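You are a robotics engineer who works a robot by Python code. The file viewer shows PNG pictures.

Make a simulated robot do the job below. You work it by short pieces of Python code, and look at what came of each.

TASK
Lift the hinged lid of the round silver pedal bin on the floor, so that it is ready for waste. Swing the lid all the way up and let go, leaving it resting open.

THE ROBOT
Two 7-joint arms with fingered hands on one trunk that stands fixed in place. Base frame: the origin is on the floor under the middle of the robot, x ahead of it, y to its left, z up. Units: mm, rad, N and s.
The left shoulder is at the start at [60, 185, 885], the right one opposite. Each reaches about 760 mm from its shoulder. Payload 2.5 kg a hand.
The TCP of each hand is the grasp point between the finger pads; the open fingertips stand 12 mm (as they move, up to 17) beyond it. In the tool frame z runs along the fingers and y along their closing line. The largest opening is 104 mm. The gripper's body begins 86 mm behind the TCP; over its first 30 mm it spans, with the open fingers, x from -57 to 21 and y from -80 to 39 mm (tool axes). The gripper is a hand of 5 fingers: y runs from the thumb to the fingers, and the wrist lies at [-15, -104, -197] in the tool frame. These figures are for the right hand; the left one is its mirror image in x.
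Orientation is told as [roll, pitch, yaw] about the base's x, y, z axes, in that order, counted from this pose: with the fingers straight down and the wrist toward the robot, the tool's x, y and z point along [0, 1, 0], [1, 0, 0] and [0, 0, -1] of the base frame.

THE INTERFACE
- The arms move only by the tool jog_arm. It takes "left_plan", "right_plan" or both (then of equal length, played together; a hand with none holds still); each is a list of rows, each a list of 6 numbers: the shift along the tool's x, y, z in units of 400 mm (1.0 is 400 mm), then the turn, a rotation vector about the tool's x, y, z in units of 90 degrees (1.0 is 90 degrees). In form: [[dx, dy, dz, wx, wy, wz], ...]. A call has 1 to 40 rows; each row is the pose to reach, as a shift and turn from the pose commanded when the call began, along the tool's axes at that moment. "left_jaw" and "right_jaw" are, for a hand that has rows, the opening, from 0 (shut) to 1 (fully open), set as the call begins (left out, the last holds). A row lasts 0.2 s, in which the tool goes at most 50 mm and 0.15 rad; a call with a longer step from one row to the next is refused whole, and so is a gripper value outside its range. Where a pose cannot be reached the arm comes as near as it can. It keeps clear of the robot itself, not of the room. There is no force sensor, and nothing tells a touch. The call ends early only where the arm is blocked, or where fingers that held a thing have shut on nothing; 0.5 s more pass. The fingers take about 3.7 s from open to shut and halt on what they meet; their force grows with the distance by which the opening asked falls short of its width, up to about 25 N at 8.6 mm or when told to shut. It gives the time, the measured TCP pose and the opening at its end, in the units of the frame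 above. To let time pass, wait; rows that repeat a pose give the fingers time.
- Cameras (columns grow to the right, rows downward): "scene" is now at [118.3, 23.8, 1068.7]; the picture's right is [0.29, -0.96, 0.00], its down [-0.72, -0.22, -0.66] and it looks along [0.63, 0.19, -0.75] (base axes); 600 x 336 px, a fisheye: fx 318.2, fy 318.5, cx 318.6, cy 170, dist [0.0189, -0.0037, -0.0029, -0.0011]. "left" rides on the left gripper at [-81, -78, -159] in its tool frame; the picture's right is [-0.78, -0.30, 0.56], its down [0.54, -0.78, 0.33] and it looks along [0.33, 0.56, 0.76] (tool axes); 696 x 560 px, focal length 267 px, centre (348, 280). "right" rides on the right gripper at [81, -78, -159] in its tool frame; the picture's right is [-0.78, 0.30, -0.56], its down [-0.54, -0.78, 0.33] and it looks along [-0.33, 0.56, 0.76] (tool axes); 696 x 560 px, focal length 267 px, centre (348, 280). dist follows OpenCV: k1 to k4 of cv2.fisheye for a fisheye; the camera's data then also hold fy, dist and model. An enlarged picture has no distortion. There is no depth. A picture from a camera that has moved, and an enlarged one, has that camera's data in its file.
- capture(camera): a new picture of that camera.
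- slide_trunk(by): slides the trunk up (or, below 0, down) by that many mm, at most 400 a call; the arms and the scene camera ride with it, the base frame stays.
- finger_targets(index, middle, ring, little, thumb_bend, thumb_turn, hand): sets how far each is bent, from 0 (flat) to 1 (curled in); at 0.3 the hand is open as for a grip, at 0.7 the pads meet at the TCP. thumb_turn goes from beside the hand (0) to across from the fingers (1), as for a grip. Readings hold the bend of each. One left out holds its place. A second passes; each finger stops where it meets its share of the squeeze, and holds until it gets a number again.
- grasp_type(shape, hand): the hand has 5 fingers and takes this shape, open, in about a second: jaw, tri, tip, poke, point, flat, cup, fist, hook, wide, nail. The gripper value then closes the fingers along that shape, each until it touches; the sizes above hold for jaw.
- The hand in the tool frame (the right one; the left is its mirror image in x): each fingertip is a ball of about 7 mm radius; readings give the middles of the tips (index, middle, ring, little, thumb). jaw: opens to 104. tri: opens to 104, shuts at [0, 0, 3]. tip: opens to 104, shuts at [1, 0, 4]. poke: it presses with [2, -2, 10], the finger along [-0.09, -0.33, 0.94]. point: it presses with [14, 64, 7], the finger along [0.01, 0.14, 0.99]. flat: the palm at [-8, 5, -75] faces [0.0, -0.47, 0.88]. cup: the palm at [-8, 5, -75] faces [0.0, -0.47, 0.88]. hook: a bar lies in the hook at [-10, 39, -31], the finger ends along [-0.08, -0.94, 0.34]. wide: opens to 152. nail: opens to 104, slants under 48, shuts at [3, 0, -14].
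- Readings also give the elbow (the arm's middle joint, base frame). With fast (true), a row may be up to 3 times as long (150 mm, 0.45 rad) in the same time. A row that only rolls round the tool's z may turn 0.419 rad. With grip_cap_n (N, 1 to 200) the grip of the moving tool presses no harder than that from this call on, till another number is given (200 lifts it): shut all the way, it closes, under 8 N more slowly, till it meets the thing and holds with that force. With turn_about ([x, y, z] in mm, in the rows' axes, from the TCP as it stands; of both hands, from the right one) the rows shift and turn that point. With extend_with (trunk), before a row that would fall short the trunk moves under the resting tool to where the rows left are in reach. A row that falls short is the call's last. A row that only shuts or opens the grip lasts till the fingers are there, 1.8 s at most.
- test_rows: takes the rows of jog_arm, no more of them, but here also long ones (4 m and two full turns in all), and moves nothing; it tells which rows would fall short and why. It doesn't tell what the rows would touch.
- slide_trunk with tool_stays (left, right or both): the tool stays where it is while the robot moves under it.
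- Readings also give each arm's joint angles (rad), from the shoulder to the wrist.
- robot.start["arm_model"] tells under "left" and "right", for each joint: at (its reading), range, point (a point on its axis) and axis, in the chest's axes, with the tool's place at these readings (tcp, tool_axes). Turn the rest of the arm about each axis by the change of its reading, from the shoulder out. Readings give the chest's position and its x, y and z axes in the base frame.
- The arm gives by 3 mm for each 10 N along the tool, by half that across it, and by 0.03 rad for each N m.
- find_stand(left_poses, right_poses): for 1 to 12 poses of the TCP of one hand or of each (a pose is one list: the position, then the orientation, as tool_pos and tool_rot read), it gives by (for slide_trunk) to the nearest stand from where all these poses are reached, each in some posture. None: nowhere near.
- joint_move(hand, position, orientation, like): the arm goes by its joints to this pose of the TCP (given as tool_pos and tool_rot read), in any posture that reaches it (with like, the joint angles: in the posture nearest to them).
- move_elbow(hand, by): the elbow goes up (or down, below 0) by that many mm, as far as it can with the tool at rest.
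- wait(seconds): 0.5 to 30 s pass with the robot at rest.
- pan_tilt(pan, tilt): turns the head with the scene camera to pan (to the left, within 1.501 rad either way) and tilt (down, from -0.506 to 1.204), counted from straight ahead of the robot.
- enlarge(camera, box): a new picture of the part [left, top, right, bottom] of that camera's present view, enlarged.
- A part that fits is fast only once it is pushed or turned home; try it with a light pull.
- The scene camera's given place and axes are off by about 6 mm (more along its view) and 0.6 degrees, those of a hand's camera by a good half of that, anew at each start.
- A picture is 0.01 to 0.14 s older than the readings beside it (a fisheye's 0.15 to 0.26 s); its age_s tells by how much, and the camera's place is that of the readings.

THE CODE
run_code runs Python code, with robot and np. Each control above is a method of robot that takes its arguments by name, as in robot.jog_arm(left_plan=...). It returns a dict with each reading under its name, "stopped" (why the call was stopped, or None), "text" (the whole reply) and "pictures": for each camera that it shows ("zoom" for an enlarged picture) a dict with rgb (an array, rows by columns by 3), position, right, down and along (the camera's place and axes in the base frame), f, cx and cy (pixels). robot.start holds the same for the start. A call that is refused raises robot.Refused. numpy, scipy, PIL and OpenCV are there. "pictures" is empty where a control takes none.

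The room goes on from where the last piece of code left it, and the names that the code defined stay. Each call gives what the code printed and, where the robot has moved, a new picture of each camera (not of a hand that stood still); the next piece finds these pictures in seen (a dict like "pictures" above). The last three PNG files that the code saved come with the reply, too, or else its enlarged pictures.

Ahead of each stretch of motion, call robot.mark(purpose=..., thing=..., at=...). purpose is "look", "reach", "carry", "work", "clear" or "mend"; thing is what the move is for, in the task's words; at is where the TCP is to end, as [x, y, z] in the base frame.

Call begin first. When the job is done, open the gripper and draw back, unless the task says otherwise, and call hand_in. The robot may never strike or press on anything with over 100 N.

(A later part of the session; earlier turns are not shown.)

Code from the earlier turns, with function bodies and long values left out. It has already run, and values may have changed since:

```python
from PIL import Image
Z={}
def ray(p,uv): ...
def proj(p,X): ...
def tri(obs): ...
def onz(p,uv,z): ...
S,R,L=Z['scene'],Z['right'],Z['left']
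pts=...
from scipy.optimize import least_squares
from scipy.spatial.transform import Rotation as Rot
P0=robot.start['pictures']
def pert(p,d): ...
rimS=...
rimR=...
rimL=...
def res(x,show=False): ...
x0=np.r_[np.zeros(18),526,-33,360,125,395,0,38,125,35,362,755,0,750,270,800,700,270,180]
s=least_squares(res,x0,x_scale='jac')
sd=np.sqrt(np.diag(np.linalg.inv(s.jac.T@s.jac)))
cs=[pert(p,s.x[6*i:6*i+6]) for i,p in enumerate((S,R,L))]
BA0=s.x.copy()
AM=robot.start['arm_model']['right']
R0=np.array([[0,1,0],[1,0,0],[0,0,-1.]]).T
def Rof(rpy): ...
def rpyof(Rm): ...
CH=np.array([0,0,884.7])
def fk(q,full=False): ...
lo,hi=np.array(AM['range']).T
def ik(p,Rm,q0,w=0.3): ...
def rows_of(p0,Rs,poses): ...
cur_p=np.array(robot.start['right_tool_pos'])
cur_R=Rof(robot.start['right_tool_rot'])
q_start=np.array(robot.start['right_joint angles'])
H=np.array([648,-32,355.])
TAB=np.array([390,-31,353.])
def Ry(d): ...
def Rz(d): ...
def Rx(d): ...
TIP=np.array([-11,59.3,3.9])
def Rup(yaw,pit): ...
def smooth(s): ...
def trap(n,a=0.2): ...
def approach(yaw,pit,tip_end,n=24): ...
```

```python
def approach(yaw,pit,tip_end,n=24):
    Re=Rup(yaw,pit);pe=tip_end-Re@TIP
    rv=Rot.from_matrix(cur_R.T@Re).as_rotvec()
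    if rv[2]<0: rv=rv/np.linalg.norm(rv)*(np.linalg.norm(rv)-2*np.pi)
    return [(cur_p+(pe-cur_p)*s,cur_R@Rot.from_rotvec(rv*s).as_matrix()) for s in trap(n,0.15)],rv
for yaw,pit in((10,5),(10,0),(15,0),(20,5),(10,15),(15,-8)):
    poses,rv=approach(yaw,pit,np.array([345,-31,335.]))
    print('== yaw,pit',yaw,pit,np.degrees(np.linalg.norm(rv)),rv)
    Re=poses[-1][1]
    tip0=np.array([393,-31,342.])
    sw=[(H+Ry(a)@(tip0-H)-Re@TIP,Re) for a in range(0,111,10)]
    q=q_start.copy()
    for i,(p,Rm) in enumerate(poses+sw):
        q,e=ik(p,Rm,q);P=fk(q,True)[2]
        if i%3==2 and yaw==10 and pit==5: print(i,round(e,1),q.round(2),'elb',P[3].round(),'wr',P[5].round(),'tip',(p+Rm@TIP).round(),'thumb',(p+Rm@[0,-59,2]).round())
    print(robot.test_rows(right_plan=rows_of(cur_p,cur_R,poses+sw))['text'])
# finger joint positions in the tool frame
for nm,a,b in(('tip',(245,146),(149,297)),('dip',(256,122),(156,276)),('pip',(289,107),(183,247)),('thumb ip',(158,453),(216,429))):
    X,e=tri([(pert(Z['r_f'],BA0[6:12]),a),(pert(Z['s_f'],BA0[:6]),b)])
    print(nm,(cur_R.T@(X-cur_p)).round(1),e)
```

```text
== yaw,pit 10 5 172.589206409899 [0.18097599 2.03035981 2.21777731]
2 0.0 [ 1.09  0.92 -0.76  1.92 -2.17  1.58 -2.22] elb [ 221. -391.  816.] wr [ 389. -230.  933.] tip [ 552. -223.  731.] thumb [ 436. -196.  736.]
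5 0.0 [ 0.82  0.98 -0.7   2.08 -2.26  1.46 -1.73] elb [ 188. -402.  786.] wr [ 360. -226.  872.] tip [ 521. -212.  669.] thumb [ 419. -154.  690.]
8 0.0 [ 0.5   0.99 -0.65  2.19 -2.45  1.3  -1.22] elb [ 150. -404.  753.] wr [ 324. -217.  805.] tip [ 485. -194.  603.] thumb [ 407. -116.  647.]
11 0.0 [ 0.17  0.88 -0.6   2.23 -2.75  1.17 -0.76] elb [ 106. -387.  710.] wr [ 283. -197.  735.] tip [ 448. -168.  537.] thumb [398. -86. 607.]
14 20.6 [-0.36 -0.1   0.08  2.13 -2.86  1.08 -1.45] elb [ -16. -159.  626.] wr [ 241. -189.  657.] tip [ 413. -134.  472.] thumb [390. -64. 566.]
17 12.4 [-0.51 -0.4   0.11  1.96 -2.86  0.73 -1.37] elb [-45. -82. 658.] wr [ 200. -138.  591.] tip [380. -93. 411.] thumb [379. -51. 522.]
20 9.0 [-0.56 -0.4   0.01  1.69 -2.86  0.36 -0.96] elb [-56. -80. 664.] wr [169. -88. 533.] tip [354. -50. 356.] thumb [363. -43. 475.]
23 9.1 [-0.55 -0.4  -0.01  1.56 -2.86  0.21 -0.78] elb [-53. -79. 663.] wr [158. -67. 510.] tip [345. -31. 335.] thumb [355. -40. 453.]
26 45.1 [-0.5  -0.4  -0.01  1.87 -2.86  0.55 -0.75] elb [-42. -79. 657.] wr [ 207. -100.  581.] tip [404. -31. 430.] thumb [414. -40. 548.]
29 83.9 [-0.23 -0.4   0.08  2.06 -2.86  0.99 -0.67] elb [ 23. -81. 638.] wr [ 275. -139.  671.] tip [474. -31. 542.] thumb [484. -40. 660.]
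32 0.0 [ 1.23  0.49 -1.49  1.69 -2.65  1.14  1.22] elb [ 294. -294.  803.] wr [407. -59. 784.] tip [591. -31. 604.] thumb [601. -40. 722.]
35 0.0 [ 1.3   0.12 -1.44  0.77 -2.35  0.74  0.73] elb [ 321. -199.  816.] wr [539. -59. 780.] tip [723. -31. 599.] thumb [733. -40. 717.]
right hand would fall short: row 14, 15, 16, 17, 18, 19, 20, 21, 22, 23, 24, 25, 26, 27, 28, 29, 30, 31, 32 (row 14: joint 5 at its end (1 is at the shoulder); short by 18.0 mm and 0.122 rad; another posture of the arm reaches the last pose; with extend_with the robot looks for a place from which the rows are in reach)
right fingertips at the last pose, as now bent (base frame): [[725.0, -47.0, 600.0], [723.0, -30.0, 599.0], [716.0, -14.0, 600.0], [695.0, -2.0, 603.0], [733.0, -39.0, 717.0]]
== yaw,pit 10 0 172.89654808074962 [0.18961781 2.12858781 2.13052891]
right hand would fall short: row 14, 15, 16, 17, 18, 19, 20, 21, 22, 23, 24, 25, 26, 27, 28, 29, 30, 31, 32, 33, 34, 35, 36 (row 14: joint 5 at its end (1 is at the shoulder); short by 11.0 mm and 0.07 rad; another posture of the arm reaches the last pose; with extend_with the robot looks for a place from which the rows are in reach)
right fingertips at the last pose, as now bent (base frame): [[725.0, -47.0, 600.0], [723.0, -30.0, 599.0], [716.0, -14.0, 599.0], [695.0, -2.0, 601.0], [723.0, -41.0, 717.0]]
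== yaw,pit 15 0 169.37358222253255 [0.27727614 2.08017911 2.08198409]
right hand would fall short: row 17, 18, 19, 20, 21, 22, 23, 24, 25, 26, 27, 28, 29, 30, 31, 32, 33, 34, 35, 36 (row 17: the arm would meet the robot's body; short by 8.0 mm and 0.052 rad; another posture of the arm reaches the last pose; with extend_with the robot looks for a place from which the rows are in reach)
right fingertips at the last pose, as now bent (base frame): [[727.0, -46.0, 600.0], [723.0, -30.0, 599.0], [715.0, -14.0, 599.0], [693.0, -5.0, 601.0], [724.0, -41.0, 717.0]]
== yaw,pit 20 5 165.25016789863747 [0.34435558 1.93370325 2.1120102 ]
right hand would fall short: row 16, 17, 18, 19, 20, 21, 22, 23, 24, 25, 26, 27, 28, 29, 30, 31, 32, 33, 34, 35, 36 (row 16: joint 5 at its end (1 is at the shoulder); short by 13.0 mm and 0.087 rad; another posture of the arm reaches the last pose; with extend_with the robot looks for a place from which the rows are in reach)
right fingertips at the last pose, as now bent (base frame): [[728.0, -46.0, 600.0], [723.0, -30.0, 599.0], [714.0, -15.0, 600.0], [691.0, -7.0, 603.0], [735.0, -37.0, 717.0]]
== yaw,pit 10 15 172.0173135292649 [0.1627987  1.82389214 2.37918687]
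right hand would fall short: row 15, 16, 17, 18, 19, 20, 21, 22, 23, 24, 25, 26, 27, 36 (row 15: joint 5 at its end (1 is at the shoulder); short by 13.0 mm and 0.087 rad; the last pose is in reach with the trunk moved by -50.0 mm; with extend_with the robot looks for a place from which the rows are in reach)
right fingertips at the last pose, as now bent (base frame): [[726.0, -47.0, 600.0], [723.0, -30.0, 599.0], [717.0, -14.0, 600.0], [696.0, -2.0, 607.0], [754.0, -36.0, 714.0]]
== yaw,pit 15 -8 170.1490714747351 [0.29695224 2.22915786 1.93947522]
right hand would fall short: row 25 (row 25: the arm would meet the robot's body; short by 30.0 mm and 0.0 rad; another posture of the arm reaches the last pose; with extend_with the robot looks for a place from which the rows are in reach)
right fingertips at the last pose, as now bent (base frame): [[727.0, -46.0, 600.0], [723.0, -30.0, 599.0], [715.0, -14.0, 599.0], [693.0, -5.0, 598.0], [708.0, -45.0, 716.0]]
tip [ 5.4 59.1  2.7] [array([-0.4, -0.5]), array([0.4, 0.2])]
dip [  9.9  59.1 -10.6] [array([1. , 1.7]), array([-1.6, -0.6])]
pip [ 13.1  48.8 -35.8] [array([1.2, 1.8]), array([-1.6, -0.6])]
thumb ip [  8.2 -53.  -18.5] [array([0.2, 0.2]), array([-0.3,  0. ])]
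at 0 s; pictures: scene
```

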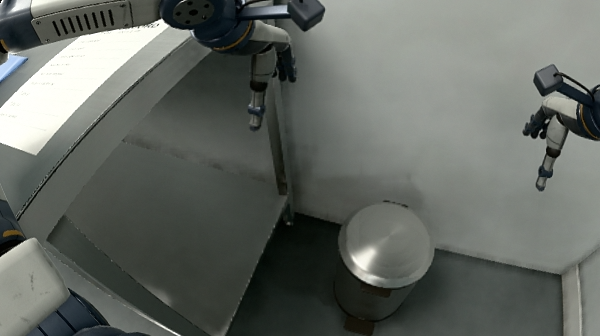

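```python
TIP=np.array([6,58.6,3.4])  # index fingertip centre
for yaw,pit in((20,-5),(25,-5),(30,-5),(30,0),(35,-5),(40,-5)):
    poses,rv=approach(yaw,pit,np.array([350,-60,337.]))
    print('== yaw,pit',yaw,pit,np.degrees(np.linalg.norm(rv)).round())
    Re=poses[-1][1]
    tip0=np.array([393,-38,342.])
    sw=[(H+Ry(a)@(tip0-H)-Re@TIP,Re) for a in range(0,111,10)]
    q=q_start.copy()
    for i,(p,Rm) in enumerate(poses+sw):
        q,e=ik(p,Rm,q);P=fk(q,True)[2]
        if i%3==2 and yaw==30 and pit==-5: print(i,round(e,1),q.round(2),'elb',P[3].round(),'wr',P[5].round(),'tip',(p+Rm@TIP).round(),'thumb',(p+Rm@[0,-59,2]).round())
    print(robot.test_rows(right_plan=rows_of(cur_p,cur_R,poses+sw))['text'])
```

```text
== yaw,pit 20 -5 166.0
right hand would fall short: row 25, 26, 27, 28, 29, 30, 31, 32, 33, 34, 35, 36 (row 25: the arm would meet the robot's body; short by 24.0 mm and 0.0 rad; another posture of the arm reaches the last pose; with extend_with the robot looks for a place from which the rows are in reach)
right fingertips at the last pose, as now bent (base frame): [[723.0, -37.0, 599.0], [718.0, -20.0, 599.0], [708.0, -6.0, 598.0], [685.0, 2.0, 599.0], [710.0, -35.0, 716.0]]
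== yaw,pit 25 -5 163.0
right hand would fall short: row 28, 29, 30, 31, 32, 33, 34, 35, 36 (row 28: the arm would meet the robot's body; short by 43.0 mm and 0.0 rad; another posture of the arm reaches the last pose; with extend_with the robot looks for a place from which the rows are in reach)
right fingertips at the last pose, as now bent (base frame): [[723.0, -37.0, 599.0], [717.0, -21.0, 599.0], [706.0, -7.0, 598.0], [682.0, -2.0, 599.0], [710.0, -36.0, 716.0]]
== yaw,pit 30 -5 160.0
2 0.0 [ 1.1   0.92 -0.76  1.9  -2.14  1.58 -2.26] elb [ 222. -391.  818.] wr [ 394. -233.  935.] tip [ 553. -206.  732.] thumb [ 435. -199.  737.]
5 0.0 [ 0.84  0.99 -0.69  2.01 -2.13  1.43 -1.86] elb [ 189. -404.  790.] wr [ 374. -242.  877.] tip [ 527. -197.  673.] thumb [ 416. -162.  693.]
8 0.0 [ 0.53  1.05 -0.63  2.09 -2.18  1.2  -1.47] elb [ 147. -413.  769.] wr [ 344. -247.  810.] tip [ 496. -183.  610.] thumb [ 400. -130.  651.]
11 0.0 [ 0.19  1.03 -0.57  2.12 -2.34  0.93 -1.09] elb [ 105. -411.  742.] wr [ 307. -245.  736.] tip [ 463. -165.  545.] thumb [ 387. -104.  611.]
14 0.0 [-0.13  0.85 -0.48  2.06 -2.55  0.7  -0.81] elb [  54. -382.  700.] wr [ 263. -232.  658.] tip [ 428. -140.  480.] thumb [374. -85. 569.]
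17 0.0 [-0.34  0.58 -0.41  1.89 -2.65  0.45 -0.68] elb [  -1. -326.  661.] wr [ 217. -206.  581.] tip [ 394. -110.  418.] thumb [361. -72. 524.]
20 0.0 [-0.42  0.35 -0.43  1.64 -2.59  0.15 -0.61] elb [ -28. -270.  643.] wr [ 172. -168.  510.] tip [362. -75. 360.] thumb [345. -63. 476.]
23 0.0 [-0.41  0.29 -0.49  1.5  -2.53 -0.01 -0.55] elb [ -27. -253.  638.] wr [ 154. -149.  482.] tip [350. -60. 337.] thumb [337. -61. 454.]
26 0.0 [-0.43  0.09 -0.28  1.86 -2.75  0.47 -0.52] elb [ -35. -203.  632.] wr [ 208. -127.  575.] tip [404. -38. 430.] thumb [391. -39. 547.]
29 0.0 [-0.18 -0.02 -0.22  2.09 -2.86  0.97 -0.38] elb [  32. -176.  616.] wr [ 278. -127.  687.] tip [474. -38. 542.] thumb [461. -39. 659.]
32 0.0 [ 0.32 -0.06 -0.16  1.77 -2.82  1.14 -0.34] elb [ 163. -165.  635.] wr [ 395. -127.  749.] tip [591. -38. 604.] thumb [578. -39. 721.]
35 0.0 [ 0.82 -0.08 -0.1   0.93 -2.67  0.83 -0.53] elb [ 270. -161.  716.] wr [ 527. -127.  744.] tip [723. -38. 599.] thumb [710. -39. 716.]
every row is in reach
right fingertips at the last pose, as now bent (base frame): [[723.0, -37.0, 599.0], [715.0, -22.0, 599.0], [703.0, -9.0, 598.0], [679.0, -6.0, 599.0], [710.0, -37.0, 716.0]]
== yaw,pit 30 0 159.0
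right hand would fall short: row 28, 29, 30, 31, 32, 33, 34, 35, 36 (row 28: the arm would meet the robot's body; short by 8.0 mm and 0.0 rad; another posture of the arm reaches the last pose; with extend_with the robot looks for a place from which the rows are in reach)
right fingertips at the last pose, as now bent (base frame): [[723.0, -37.0, 599.0], [715.0, -22.0, 598.0], [703.0, -9.0, 599.0], [679.0, -6.0, 601.0], [719.0, -32.0, 716.0]]
== yaw,pit 35 -5 157.0
every row is in reach
right fingertips at the last pose, as now bent (base frame): [[723.0, -37.0, 599.0], [714.0, -22.0, 599.0], [701.0, -11.0, 598.0], [677.0, -10.0, 599.0], [710.0, -39.0, 716.0]]
== yaw,pit 40 -5 153.0
every row is in reach
right fingertips at the last pose, as now bent (base frame): [[723.0, -37.0, 599.0], [713.0, -23.0, 599.0], [699.0, -13.0, 598.0], [674.0, -14.0, 599.0], [711.0, -40.0, 716.0]]
at 0 s; pictures: scene
```

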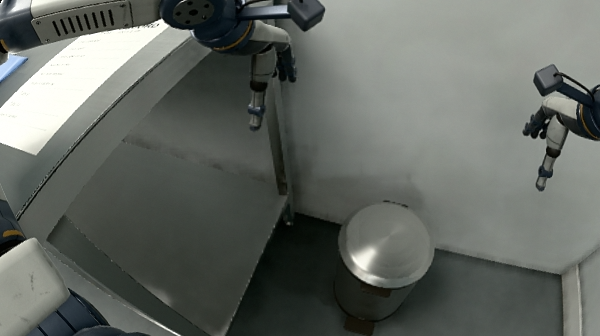

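```python
Z['s_br']=robot.enlarge(camera='scene',box=[300,100,600,336])['pictures']['zoom']
FT=np.array(robot.start['right_fingertips'])
Re=Rup(35,-5)
tip_pre=np.array([350,-62,336.]);pe=tip_pre-Re@TIP
rv=Rot.from_matrix(cur_R.T@Re).as_rotvec()
ctrl=np.array([385,-150,575.])
ss=trap(23,0.15)
poses=[((1-s)**2*cur_p+2*s*(1-s)*ctrl+s*s*pe,cur_R@Rot.from_rotvec(rv*s).as_matrix()) for s in ss]
def dbin(X):
    d1=np.linalg.norm(np.maximum(0,np.abs(X-[395,-31,354])-[14,39,3]))
    d2=np.hypot(max(0,np.linalg.norm(X[:2]-[526,-32])-126),max(0,X[2]-392))
    return min(d1,d2)-7
pp=cur_p;RR=cur_R
for p,Rm in poses:
    print(p.round(),round(np.linalg.norm(p-pp)),round(Rot.from_matrix(RR.T@Rm).magnitude(),3),round(min(dbin(p+Rm@f) for f in FT)));pp=p;RR=Rm
tip0=np.array([393,-36,342.])
sw=[(H+Ry(a)@(tip0-H)-Re@TIP,Re) for a in range(0,111,10)]
print(robot.test_rows(right_plan=rows_of(cur_p,cur_R,poses+sw))['text'])
```

```text
[ 502. -214.  757.] 3 0.02 358
[ 497. -212.  748.] 10 0.061 349
[ 489. -207.  735.] 17 0.101 334
[ 477. -200.  717.] 22 0.136 312
[ 466. -193.  698.] 23 0.14 289
[ 456. -186.  679.] 23 0.14 266
[ 445. -178.  660.] 23 0.14 243
[ 435. -171.  641.] 22 0.14 218
[ 426. -164.  623.] 22 0.14 195
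[ 417. -156.  604.] 22 0.14 171
[ 408. -148.  585.] 22 0.14 149
[ 399. -140.  567.] 22 0.14 127
[ 391. -132.  548.] 22 0.14 107
[ 384. -124.  529.] 22 0.14 88
[ 376. -116.  511.] 22 0.14 70
[ 369. -108.  492.] 22 0.14 55
[363. -99. 473.] 21 0.14 42
[357. -91. 455.] 21 0.14 35
[351. -82. 436.] 21 0.14 27
[346. -74. 418.] 21 0.136 17
[342. -67. 405.] 15 0.101 20
[340. -63. 397.] 9 0.061 25
[340. -62. 394.] 3 0.02 27
every row is in reach
right fingertips at the last pose, as now bent (base frame): [[723.0, -35.0, 599.0], [714.0, -20.0, 599.0], [701.0, -9.0, 598.0], [677.0, -8.0, 599.0], [710.0, -37.0, 716.0]]
at 0 s; pictures: scene, 037_zoom.png
```

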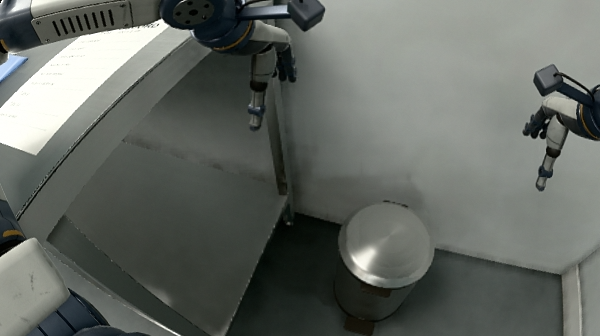

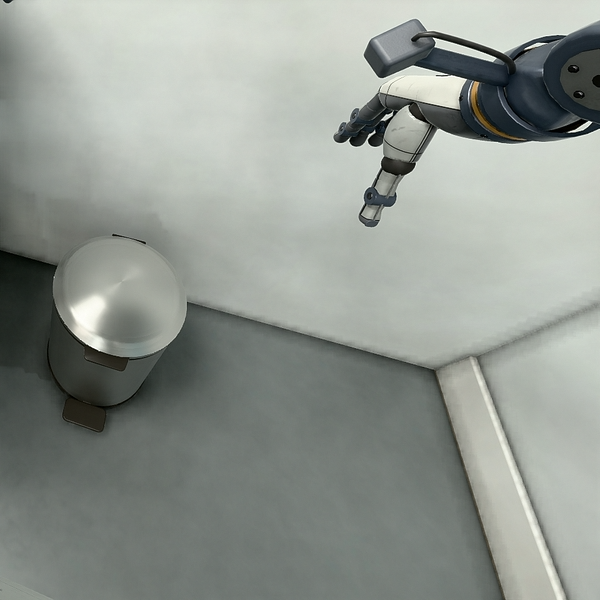

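```python
robot.mark(purpose='reach',thing='hinged lid of the round silver pedal bin',at=[float(v) for v in pe.round(1)])
r=robot.jog_arm(right_plan=rows_of(cur_p,cur_R,poses))
print(r['text'])
cmd_p,cmd_R=poses[-1]
print(cmd_p,rpyof(cmd_R))
```

```text
t: 5.1
left_tool_pos: [448.8, 194.4, 799.6]
left_tool_rot: [0.0, 0.0, 0.003]
left_grip_width: 103.8
left_shape: jaw
left_bend: [0.3, 0.3, 0.3, 0.3, 0.3, 0.97]
left_fingertips: [[-5.6, 58.1, 2.9], [11.2, 59.4, 3.5], [28.1, 59.5, 0.0], [43.7, 57.1, -19.3], [0.3, -59.3, 0.9]]
left_joint angles: [-0.466, 2.272, 0.663, 2.059, 1.592, -0.96, 1.049]
left_elbow: [154.3, 379.9, 1042.6]
right_tool_pos: [339.0, -60.1, 394.7]
right_tool_rot: [3.113, 1.483, 0.586]
right_grip_width: 103.5
right_shape: jaw
right_bend: [0.3, 0.3, 0.3, 0.3, 0.3, 0.97]
right_fingertips: [[6.0, 58.6, 3.4], [-10.5, 59.3, 3.9], [-27.9, 59.3, -0.2], [-42.7, 57.6, -18.5], [0.4, -58.5, 2.6]]
right_joint angles: [-0.323, 0.428, -0.625, 1.489, -2.339, -0.04, -0.628]
right_elbow: [-4.1, -285.6, 641.1]
right joints allow a turn about the tool's z of: [1.571, -0.698]
trunk travel left (down, up): [-280.0, 660.0]
chest position: [-0.1, 0.3, 884.7]
chest axes: [[1.0, 0.0, 0.0], [0.0, 1.0, 0.0], [0.0, 0.0, 1.0]]
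head pan, tilt: [0.297, 0.855]
[339.60034568 -61.95726882 394.08067978] [3.14159265 1.48352986 0.61086524]
at 5 s; pictures: scene, right
```

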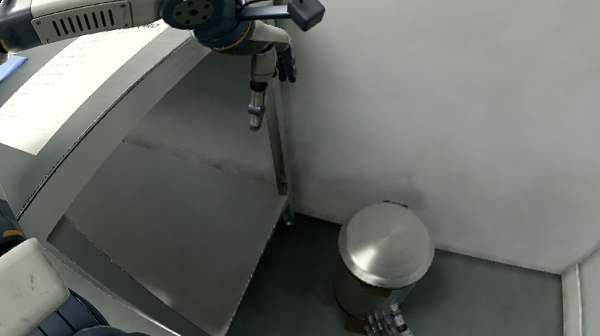

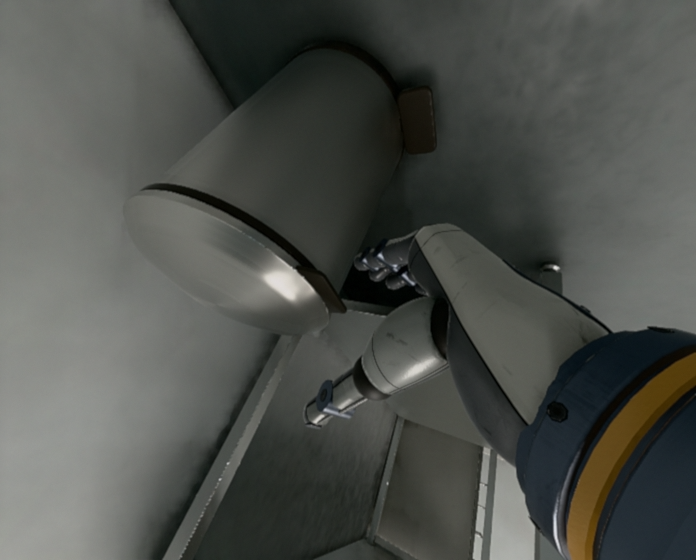

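```python
r1=r
Z['r1_tab']=robot.enlarge(camera='right',box=[275,235,395,332])['pictures']['zoom']
Z['r1_lid']=robot.enlarge(camera='right',box=[110,150,360,351])['pictures']['zoom']
Z['s1_tab']=robot.enlarge(camera='scene',box=[350,270,416,336])['pictures']['zoom']
def save(k,g=0.6):
    Image.fromarray((255*(Z[k]['rgb']/255.)**g).astype(np.uint8)).save(k+'.png')
for k in('r1_tab','r1_lid','s1_tab'):
    save(k);print(k,{a:b for a,b in Z[k].items() if a!='rgb'})
for nm,X in(('rootR',[406,-69.4,355.6]),('tabR',[381.6,-69,354]),('tabL',[381.3,7,354]),('apex',[526,-31.6,391.6])):
    print(nm,proj(Z['r1_tab'],X).round(),proj(Z['r1_lid'],X).round())
```

```text
r1_tab {'position': array([ 251.6, -221.7,  458.1]), 'right': array([-0.8786,  0.3307, -0.3446]), 'down': array([-0.0932,  0.5889,  0.8028]), 'along': array([ 0.4684,  0.7374, -0.4866]), 'f': 1539.5, 'cx': 423.1, 'cy': 259.8, 'age_s': 0.044}
r1_lid {'position': array([ 251.6, -221.7,  458.1]), 'right': array([-0.8786,  0.3307, -0.3446]), 'down': array([-0.0932,  0.5889,  0.8028]), 'along': array([ 0.4684,  0.7374, -0.4866]), 'f': 742.4, 'cx': 662.6, 'cy': 362.1, 'age_s': 0.044}
s1_tab {'position': array([ 118.3,   23.8, 1068.8]), 'right': array([ 0.2919, -0.9564,  0.    ]), 'down': array([-0.7215, -0.2202, -0.6565]), 'along': array([ 0.6279,  0.1916, -0.7544]), 'f': 2238.2, 'cx': -203.2, 'cy': -725.2, 'age_s': 0.23}
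rootR [ 95. 214.] [504. 340.]
tabR [232. 220.] [570. 343.]
tabL [410. 474.] [656. 466.]
apex [-371.  428.] [280. 443.]
at 5 s; pictures: r1_tab.png, r1_lid.png, s1_tab.png
```

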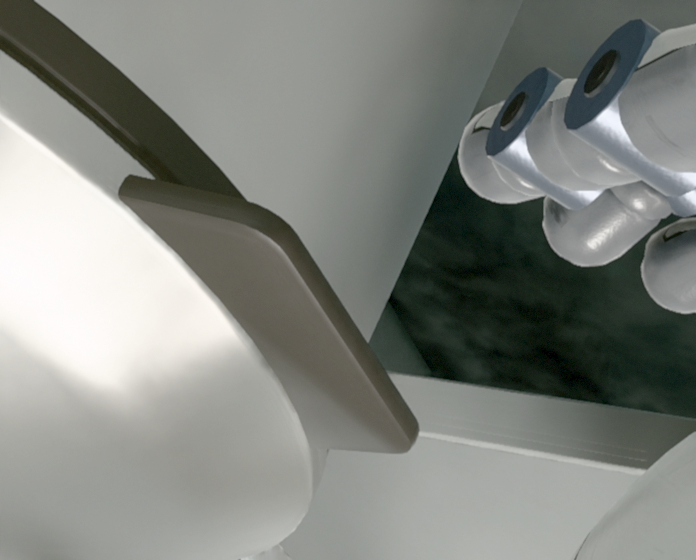

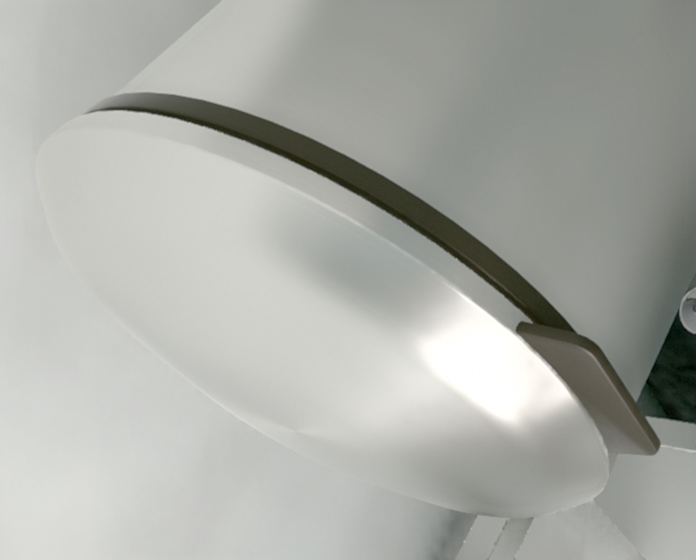

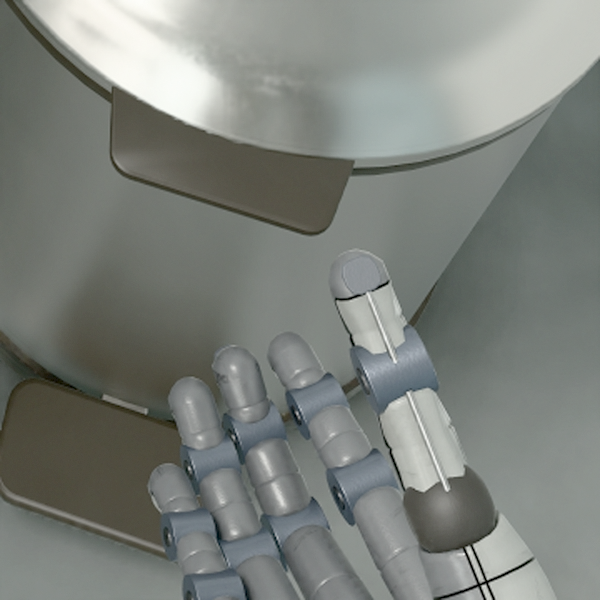

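```python
def pertT(p,d,Rt):
    return pert(p,np.r_[Rt@d[:3],Rt@d[3:]])
Rt0=Rof(robot.start['right_tool_rot']);pt0=np.array(robot.start['right_tool_pos'])
Rt1=Rof(r1['right_tool_rot']);pt1=np.array(r1['right_tool_pos'])
def res2(x,show=False):
    sc=lambda p:pert(p,x[:6]); lc=lambda p:pert(p,x[12:18])
    rc0=lambda p:pert(pertT(p,x[6:12],Rt0),x[30:36]); rc1=lambda p:pertT(p,x[6:12],Rt1)
    cs=[sc(S),rc0(R),lc(L)]
    cx,cy,zr,r,za,yaw,tw,hx,hw,hz,wx,wyaw=x[18:30]
    u=np.array([np.cos(yaw),np.sin(yaw),0]);v=np.array([-np.sin(yaw),np.cos(yaw),0]);c=np.array([cx,cy,0]);ez=np.array([0,0,1.])
    M={'apex':c+za*ez,'hingeL':c+hx*u+hw*v+hz*ez,'hingeR':c+hx*u-hw*v+hz*ez,
       'tabrootL':c-np.sqrt(r*r-tw*tw)*u+tw*v+zr*ez,'tabrootR':c-np.sqrt(r*r-tw*tw)*u-tw*v+zr*ez}
    o=[]
    for k,X in M.items():
        for cam,uv in zip(cs,pts[k]): o+=list((proj(cam,X)-uv)/1.2)
    for cam,rim in zip(cs,(rimS,rimR,rimL)):
        for uv in rim:
            oo,d=ray(cam,uv);X=oo+d*(zr-oo[2])/d[2];o.append((np.linalg.norm(X[:2]-c[:2])-r)/1.5)
    for cam,uvs in zip(cs,([(0,101),(600,267)],[(250,0),(696,252)],[(0,283),(505,0)])):
        for uv in uvs:
            oo,d=ray(cam,uv);X=oo-d*oo[2]/d[2];o.append((X[0]-wx-wyaw*X[1])/2.5)
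    o+=list((proj(rc1(Z['r1_tab']),M['tabrootR'])-(119,194))/4)
    o+=list((proj(rc1(Z['r1_tab']),M['tabrootL'])-(328,449))/4)
    o+=list((proj(rc1(Z['r1_lid']),M['apex'])-(298,431))/3)
    o+=list((proj(rc1(Z['r1_tab']),pt1+Rt1@FT[0])-(503,155))/6)
    for i,uv in enumerate([(291,353),(236,368),(191,399),(168,484)]):
        o+=list((proj(sc(Z['s1_tab']),pt1+Rt1@FT[i])-uv)/4)
    o+=list((proj(sc(Z['s_f']),pt0+Rt0@FT[0])-(149,297))/4)
    if show: print(np.round(o,1))
    o+=list(x[0:3]/4)+list(x[3:6]/0.007)
    for i in(1,2): o+=list(x[6*i:6*i+3]/2.3)+list(x[6*i+3:6*i+6]/0.0045)
    o+=list(x[30:33]/1)+list(x[33:36]/0.003)
    return np.array(o)
x0=np.r_[np.zeros(18),BA0[18:30],np.zeros(6)]
s=least_squares(res2,x0,x_scale='jac');res2(s.x,True);BA=s.x.copy()
sd=np.sqrt(np.diag(np.linalg.inv(s.jac.T@s.jac)))
print(s.x[:18].reshape(3,6).round(4))
for n,a,b in zip('cx,cy,zr,r,za,yaw,tw,hx,hw,hz,wx,wyaw'.split(','),s.x[18:],sd[18:]):print(n,round(a,3),round(b,3))
sc=lambda p:pert(p,BA[:6]); lc=lambda p:pert(p,BA[12:18]); rc=lambda p,Rt:pertT(p,BA[6:12],Rt)
zr=BA[20]
print('tab front top edge',[onz(rc(Z['r1_tab'],Rt1),uv,zr) for uv in((290,265),(395,420))],[onz(sc(Z['s1_tab']),uv,zr-4) for uv in((135,181),(305,234))])
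def oncyl(p,uv,r):
    o,d=ray(p,uv);c=BA[18:20];a=d[:2]@d[:2];b=(o[:2]-c)@d[:2];cc=(o[:2]-c)@(o[:2]-c)-r*r
    return (o+d*(-b-np.sqrt(b*b-a*cc))/a).round(1)
print('tab bottom',oncyl(rc(Z['r1_tab'],Rt1),(129,176),BA[21]))
print('skirt bottom',[oncyl(rc(Z['r1_lid'],Rt1),uv,BA[21]) for uv in((300,163),(400,220),(500,294))])
print('band bottom',[oncyl(rc(Z['r1_lid'],Rt1),uv,BA[21]-2) for uv in((300,140),(400,197),(500,265))])
print('tips',[(pt1+Rt1@f).round(1) for f in FT])
```

```text
[-0.6 -0.1  0.8 -0.1  0.4  1.2 -0.7 -0.1 -0.4 -0.5  0.3  0.1 -0.3  0.3 -0.3 -0.4 -0.6 -0.   0.7 -0.6 -0.4 -0.3 -0.9 -0.2  0.7  0.5 -0.3  0.  -0.2 -0.8 -0.8
 -0.4  0.1  0.5 -0.1 -0.3 -0.4 -0.9 -0.5 -0.2  0.8 -0.4 -0.3  0.   0.  -0.3 -0.  -0.5 -1.3 -2.2 -0.2  1.   0.2 -0.2  0.1  0.7  1.4 -0.1 -0.7  0.1  0.4  0.2
 -0.4 -0.2 -0.  -0.   0.2  0.1 -0.4 -0.5  0.3  0.4  1.6  0.4 -2.5 -0.8 -0.3  0.7  0.2  0.2 -0.6 -0.5  0.5 -0.2 -0.1  0.3  0.6 -0.7  0.6 -0.1]
[[-0.7545 -2.1039  1.2612  0.0006  0.0068  0.0115]
 [-0.1936 -3.8619 -0.0693  0.0061  0.0051 -0.001 ]
 [ 3.1639  0.7168 -3.0534  0.0028 -0.0042  0.0005]]
cx 524.305 0.968
cy -30.66 0.71
zr 356.006 1.139
r 125.885 0.431
za 390.783 1.393
yaw -0.004 0.003
tw 38.608 0.255
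hx 122.226 1.175
hw 34.593 0.375
hz 360.406 2.436
wx 751.86 1.774
wyaw 0.005 0.004
tab front top edge [array([380.9, -54.4, 356. ]), array([381.2,  -7.8, 356. ])] [array([379.7,  -4.4, 352. ]), array([379.8, -57.7, 352. ])]
tab bottom [404.7 -69.8 353. ]
skirt bottom [array([ 450.5, -132.6,  348.6]), array([ 427.3, -110.9,  349.4]), array([408.4, -79.9, 350.3])]
band bottom [array([ 456.4, -134.3,  340.1]), array([ 431.5, -112.7,  341.6]), array([412. , -82.9, 340.9])]
tips [array([349.5, -60.2, 336.6]), array([340.5, -46.4, 335.9]), array([327.1, -34.5, 335.5]), array([303.5, -33. , 335.6]), array([337.1, -61.8, 453.2])]
at 5 s; pictures: none, as the robot has not moved
```

```python
H=np.array([647,-48,352.]);tip0=np.array([390.5,-48,345.])
def arc(a,drift): return H+Ry(a)@(tip0+[drift,0,0]-H)
tips=[np.array(t,float) for t in([355,-60,336],[366,-56,336],[378,-52,336.5],[387,-49,337.5],[390.5,-48,341])]
angs=[0.5,2.5,5.5,9.5,14,19,24,29,34,39,44,49,54,58.5,62,64.2,65]
tips+=[arc(a,2.5*min(1,max(0,(a-8)/50))) for a in angs]
poses=[(t-Re@TIP,Re) for t in tips]
rest=[(arc(a,2.5)-Re@TIP,Re) for a in(75,85,95,105)]
t=robot.test_rows(right_plan=rows_of(cmd_p,cmd_R,poses+rest))['text'];print(t)
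if t.startswith('every row'):
    robot.mark(purpose='work',thing='hinged lid of the round silver pedal bin',at=[float(v) for v in poses[-1][0].round(1)])
    r=robot.jog_arm(right_plan=rows_of(cmd_p,cmd_R,poses));r2=r
    cmd_p,cmd_R=poses[-1]
    print(r['stopped'],{k:r[k] for k in r if k.startswith('right') or k.startswith('chest p')},cmd_p)
```

```text
every row is in reach
right fingertips at the last pose, as now bent (base frame): [[706.0, -47.0, 599.0], [697.0, -33.0, 599.0], [684.0, -21.0, 598.0], [660.0, -20.0, 599.0], [693.0, -49.0, 716.0]]
None {'right_tool_pos': [523.0, -48.5, 637.9], 'right_tool_rot': [3.131, 1.483, 0.604], 'right_grip_width': 103.5, 'right_shape': 'jaw', 'right_bend': [0.3, 0.3, 0.3, 0.3, 0.3, 0.97], 'right_fingertips': [[6.0, 58.6, 3.4], [-10.5, 59.3, 3.9], [-27.9, 59.3, -0.2], [-42.7, 57.6, -18.5], [0.4, -58.5, 2.6]], 'right_joint angles': [0.157, 0.23, -0.288, 1.955, -2.627, 1.037, -0.234], 'right_elbow': [121.5, -238.4, 626.9], "right joints allow a turn about the tool's z of": [2.793, -0.175], 'chest position': [-0.1, 0.3, 884.9]} [522.91115269 -47.95726882 637.32452986]
at 10 s; pictures: scene, right
```

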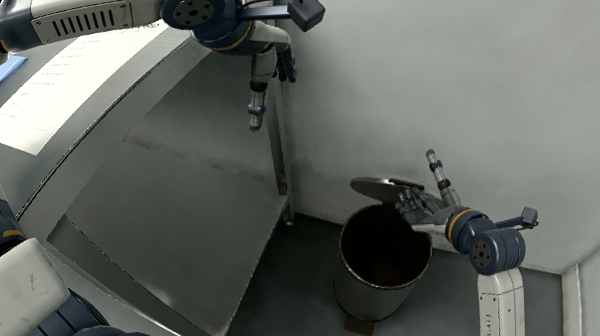

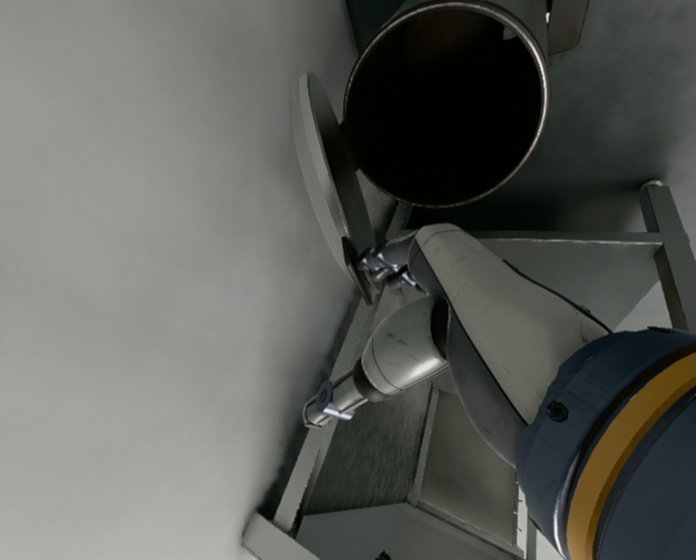

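```python
Z['r2_tab']=robot.enlarge(camera='right',box=[305,218,425,315])['pictures']['zoom']
Z['r2_lid']=robot.enlarge(camera='right',box=[240,60,440,221])['pictures']['zoom']
Z['s2']=robot.enlarge(camera='scene',box=[340,150,440,250])['pictures']['zoom']
for k in('r2_tab','r2_lid','s2'): save(k,0.5)
Rt2=Rof(r2['right_tool_rot']);pt2=np.array(r2['right_tool_pos'])
for nm,X in(('rootR',[404.3,-68.8,356]),('rootL',[404.6,8.4,356]),('tabR',[380.5,-68.8,356]),('tabL',[380.5,8.4,356])):
    Y=H+Ry(65)@(np.array(X)-H)
    print(nm,Y.round(),proj(rc(Z['r2_tab'],Rt2),Y).round(),proj(sc(Z['s2']),Y).round())
for y in(-65.8,3.4): print('hinge',proj(rc(Z['r2_lid'],Rt2),[647,y,352]).round(),proj(sc(Z['s2']),[647,y,352]).round())
```

```text
rootR [548. -69. 574.] [209. 121.] [494. 214.]
rootL [548.   8. 573.] [361. 418.] [277. 163.]
tabR [538. -69. 595.] [217. 239.] [508. 197.]
tabL [538.   8. 595.] [376. 530.] [283. 145.]
hinge [339. 226.] [386. 337.]
hinge [394. 378.] [245. 302.]
at 10 s; pictures: r2_tab.png, r2_lid.png, s2.png
```

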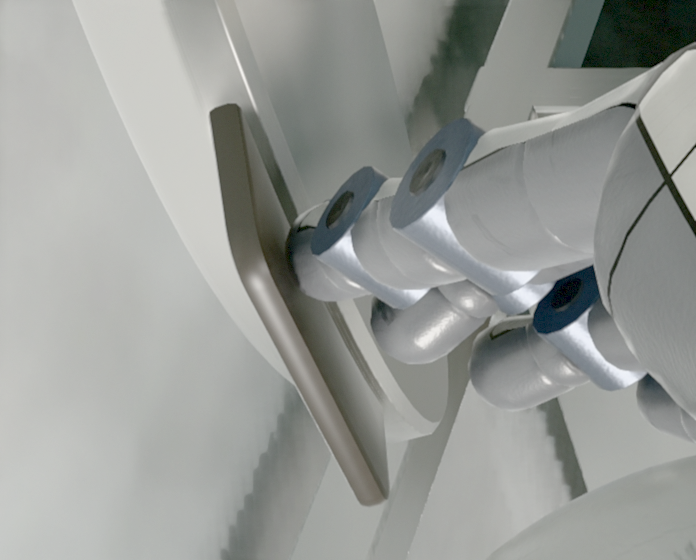

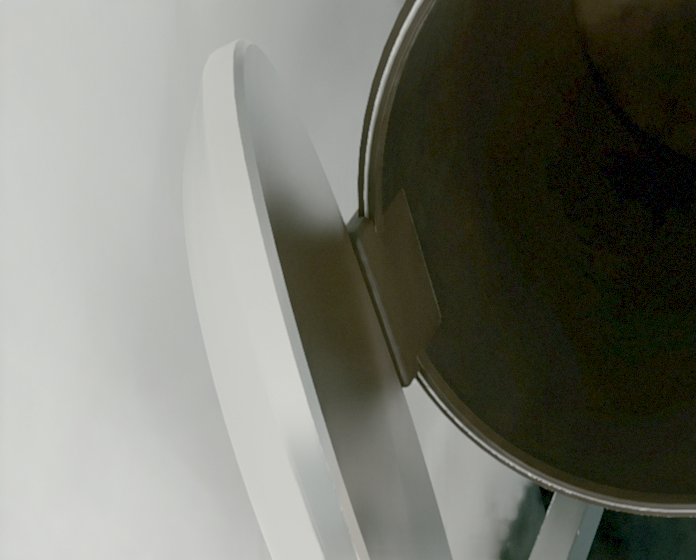

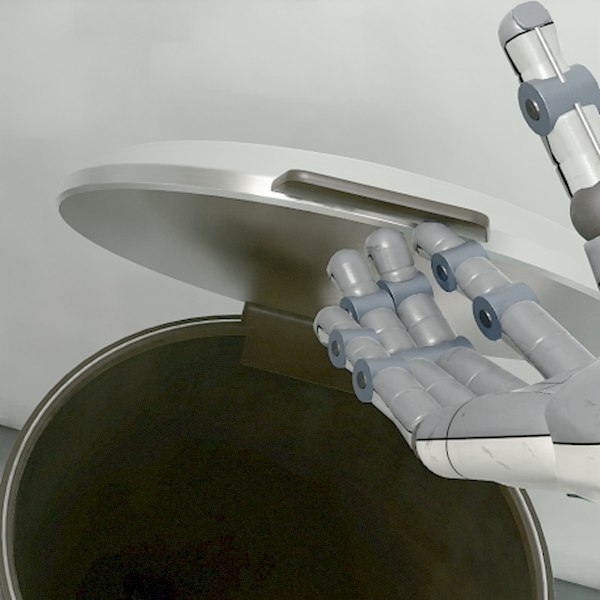

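```python
angs=[66,68.5,72,76,80,83.5,86.5,88.5,89.6,90]
poses=[(arc(a,2.5)-Re@TIP,Re) for a in angs]
t=robot.test_rows(right_plan=rows_of(cmd_p,cmd_R,poses))['text'];print(t)
if t.startswith('every row'):
    robot.mark(purpose='work',thing='hinged lid of the round silver pedal bin',at=[float(v) for v in poses[-1][0].round(1)])
    r=robot.jog_arm(right_plan=rows_of(cmd_p,cmd_R,poses));r3=r
    cmd_p,cmd_R=poses[-1]
    print(r['stopped'],{k:r[k] for k in r if k.startswith('right') or k.startswith('chest p')},cmd_p)
    Z['r3_tab']=robot.enlarge(camera='right',box=[230,180,430,341])['pictures']['zoom']
    Z['s3']=robot.enlarge(camera='scene',box=[330,110,470,250])['pictures']['zoom']
    for k in('r3_tab','s3'): save(k,0.6)
```

```text
every row is in reach
right fingertips at the last pose, as now bent (base frame): [[640.0, -47.0, 606.0], [631.0, -33.0, 606.0], [618.0, -21.0, 605.0], [594.0, -20.0, 606.0], [627.0, -49.0, 723.0]]
None {'right_tool_pos': [630.0, -47.6, 663.5], 'right_tool_rot': [3.121, 1.484, 0.594], 'right_grip_width': 102.9, 'right_shape': 'jaw', 'right_bend': [0.31, 0.3, 0.3, 0.3, 0.3, 0.97], 'right_fingertips': [[6.4, 56.6, 3.4], [-10.5, 59.3, 3.9], [-27.9, 59.3, -0.2], [-42.7, 57.6, -18.5], [0.4, -58.5, 2.6]], 'right_joint angles': [0.579, 0.246, -0.41, 1.492, -2.471, 0.942, -0.246], 'right_elbow': [221.5, -245.8, 674.1], "right joints allow a turn about the tool's z of": [1.745, -0.349], 'chest position': [1.8, -0.5, 884.7]} [629.60034568 -47.95726882 664.08067978]
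at 12 s; pictures: scene, right, r3_tab.png, s3.png
```

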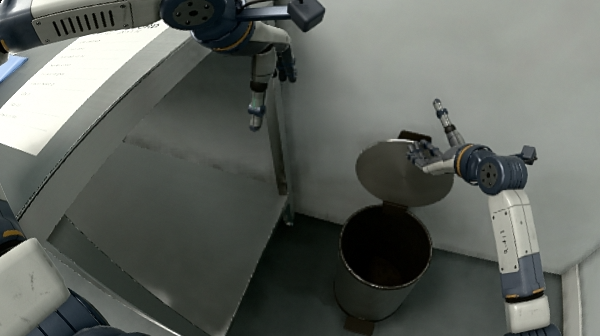

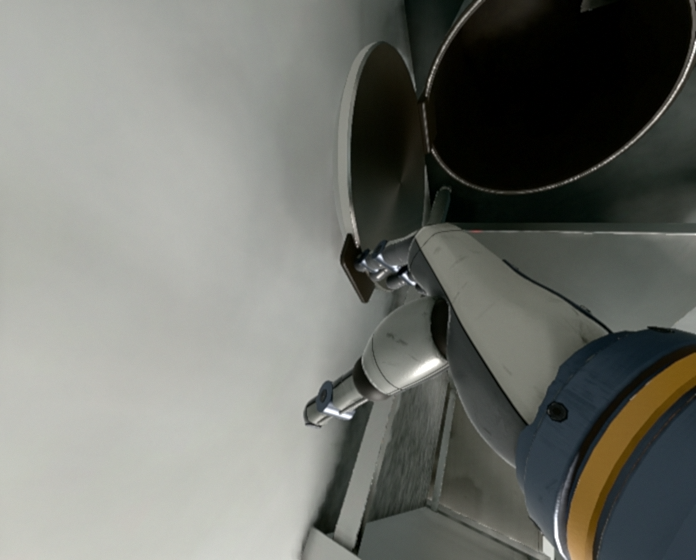

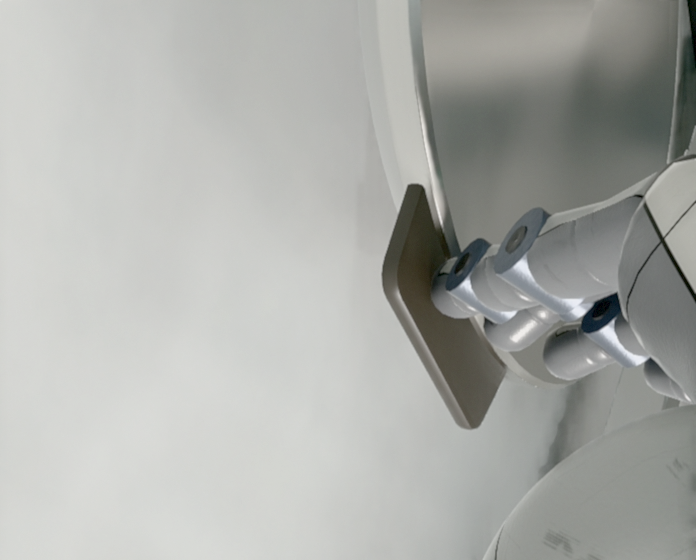

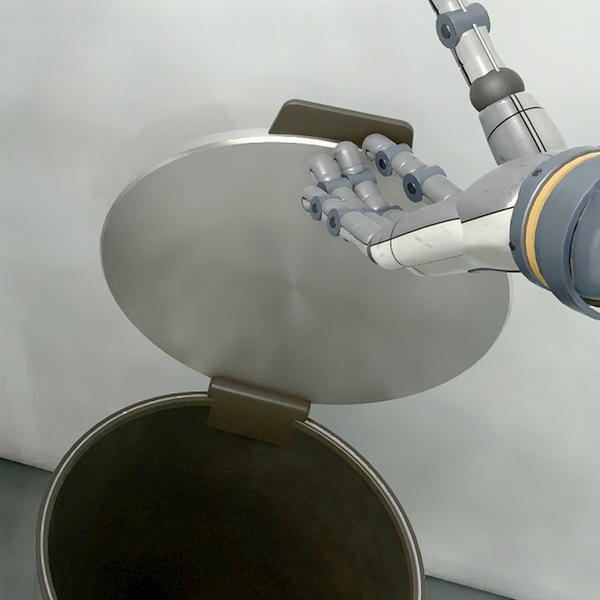

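```python
Rt3=Rof(r3['right_tool_rot']);pt3=np.array(r3['right_tool_pos'])
a2L=tri([(rc(Z['r2_tab'],Rt2),(384,408)),(sc(Z['s2']),(272,190))]);a2R=tri([(rc(Z['r2_tab'],Rt2),(239,104)),(sc(Z['s2']),(487,242))])
a3L=tri([(rc(Z['r3_tab'],Rt3),(506,370)),(sc(Z['s3']),(268,133))]);a3R=tri([(rc(Z['r3_tab'],Rt3),(422,185)),(sc(Z['s3']),(412,159))])
print(a2L,a2R,a3L,a3R,sep='\n')
print('tip',pt3+Rt3@np.array(r3['right_fingertips'][0]))
Z['s3b']=robot.enlarge(camera='scene',box=[310,185,460,336])['pictures']['zoom']
Z['l3']=robot.enlarge(camera='left',box=[475,200,695,410])['pictures']['zoom']
Z['l3b']=robot.enlarge(camera='left',box=[396,40,696,300])['pictures']['zoom']
for k in('s3b','l3','l3b'): save(k,0.7);print(k,{a:b for a,b in Z[k].items() if a!='rgb'})
```

```text
(array([542.3,   8.1, 569.1]), [array([13.4, -6.7]), array([ 1.6, -7.2])])
(array([542.4, -68.8, 568.5]), [array([17.1, -8.9]), array([ 1.6, -7.6])])
(array([645.4,   7.8, 594.4]), [array([-0.8,  0.5]), array([-0.1,  0.6])])
(array([645. , -70. , 596.3]), [array([-3.9,  3.2]), array([-0.1,  2.3])])
tip [640.52328162 -48.12969078 607.41916574]
s3b {'position': array([ 118.3,   23.8, 1069.3]), 'right': array([ 0.2919, -0.9564,  0.    ]), 'down': array([-0.7215, -0.2202, -0.6565]), 'along': array([ 0.6279,  0.1916, -0.7544]), 'f': 1056.6, 'cx': 38.3, 'cy': -49.8, 'age_s': 0.254}
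l3 {'position': array([371. , 112.4, 958.1]), 'right': array([-0.2951, -0.7759, -0.5576]), 'down': array([-0.7777,  0.5341, -0.3315]), 'along': array([ 0.555 ,  0.3357, -0.7611]), 'f': 711.1, 'cx': -232.0, 'cy': 213.3, 'age_s': 0.022}
l3b {'position': array([371. , 112.4, 958.1]), 'right': array([-0.2951, -0.7759, -0.5576]), 'down': array([-0.7777,  0.5341, -0.3315]), 'along': array([ 0.555 ,  0.3357, -0.7611]), 'f': 574.4, 'cx': -53.5, 'cy': 516.9, 'age_s': 0.022}
at 12 s; pictures: s3b.png, l3.png, l3b.png
```

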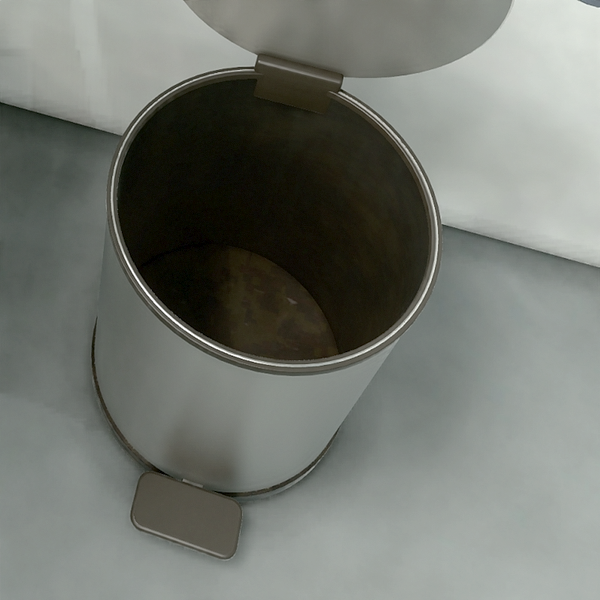

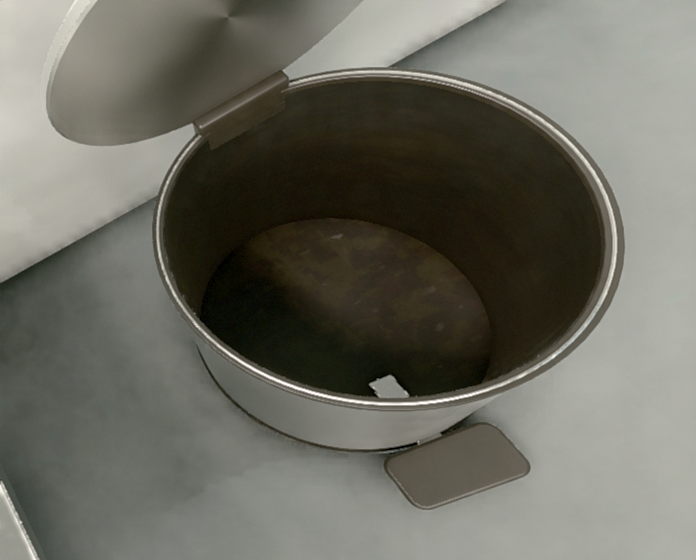

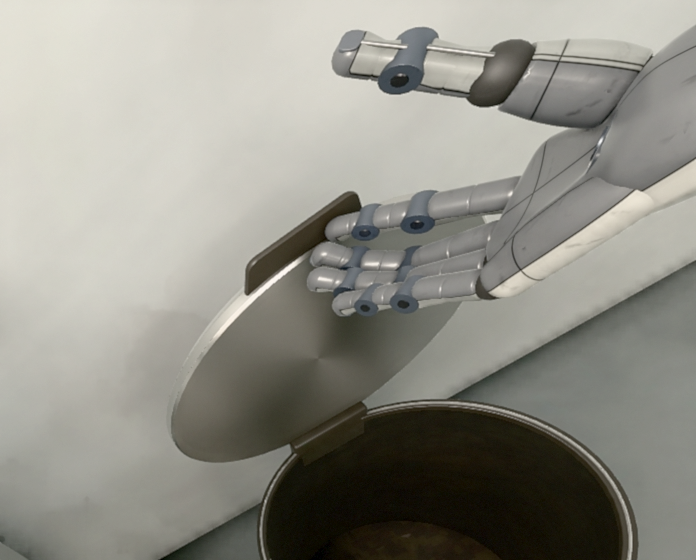

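```python
poses=[(arc(a,d)-Re@TIP,Re) for a,d in((90.7,1),(92,-1),(93.7,-2.5),(95.2,-3),(96,-3))]
robot.mark(purpose='work',thing='hinged lid of the round silver pedal bin',at=[float(v) for v in poses[-1][0].round(1)])
r=robot.jog_arm(right_plan=rows_of(cmd_p,cmd_R,poses));r4=r
cmd_p,cmd_R=poses[-1]
print(r['stopped'],{k:r[k] for k in r if k.startswith('right') or k.startswith('chest p')},cmd_p)
Z['r4_tab']=robot.enlarge(camera='right',box=[230,180,430,341])['pictures']['zoom']
Z['s4']=robot.enlarge(camera='scene',box=[330,110,470,250])['pictures']['zoom']
Z['l4b']=robot.enlarge(camera='left',box=[396,40,696,300])['pictures']['zoom']
for k in('r4_tab','s4','l4b'): save(k,0.7)
```

```text
None {'right_tool_pos': [654.9, -47.2, 669.5], 'right_tool_rot': [3.14, 1.486, 0.612], 'right_grip_width': 102.9, 'right_shape': 'jaw', 'right_bend': [0.31, 0.3, 0.3, 0.3, 0.3, 0.97], 'right_fingertips': [[5.0, 56.9, 3.0], [-10.5, 59.3, 3.9], [-27.9, 59.3, -0.2], [-42.7, 57.6, -18.5], [0.4, -58.5, 2.6]], 'right_joint angles': [0.675, 0.218, -0.417, 1.349, -2.431, 0.923, -0.297], 'right_elbow': [242.2, -233.7, 690.5], "right joints allow a turn about the tool's z of": [1.222, -0.349], 'chest position': [1.6, -0.5, 884.7]} [656.76382863 -47.95726882 668.89081087]
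at 14 s; pictures: scene, right, r4_tab.png, s4.png, l4b.png
```

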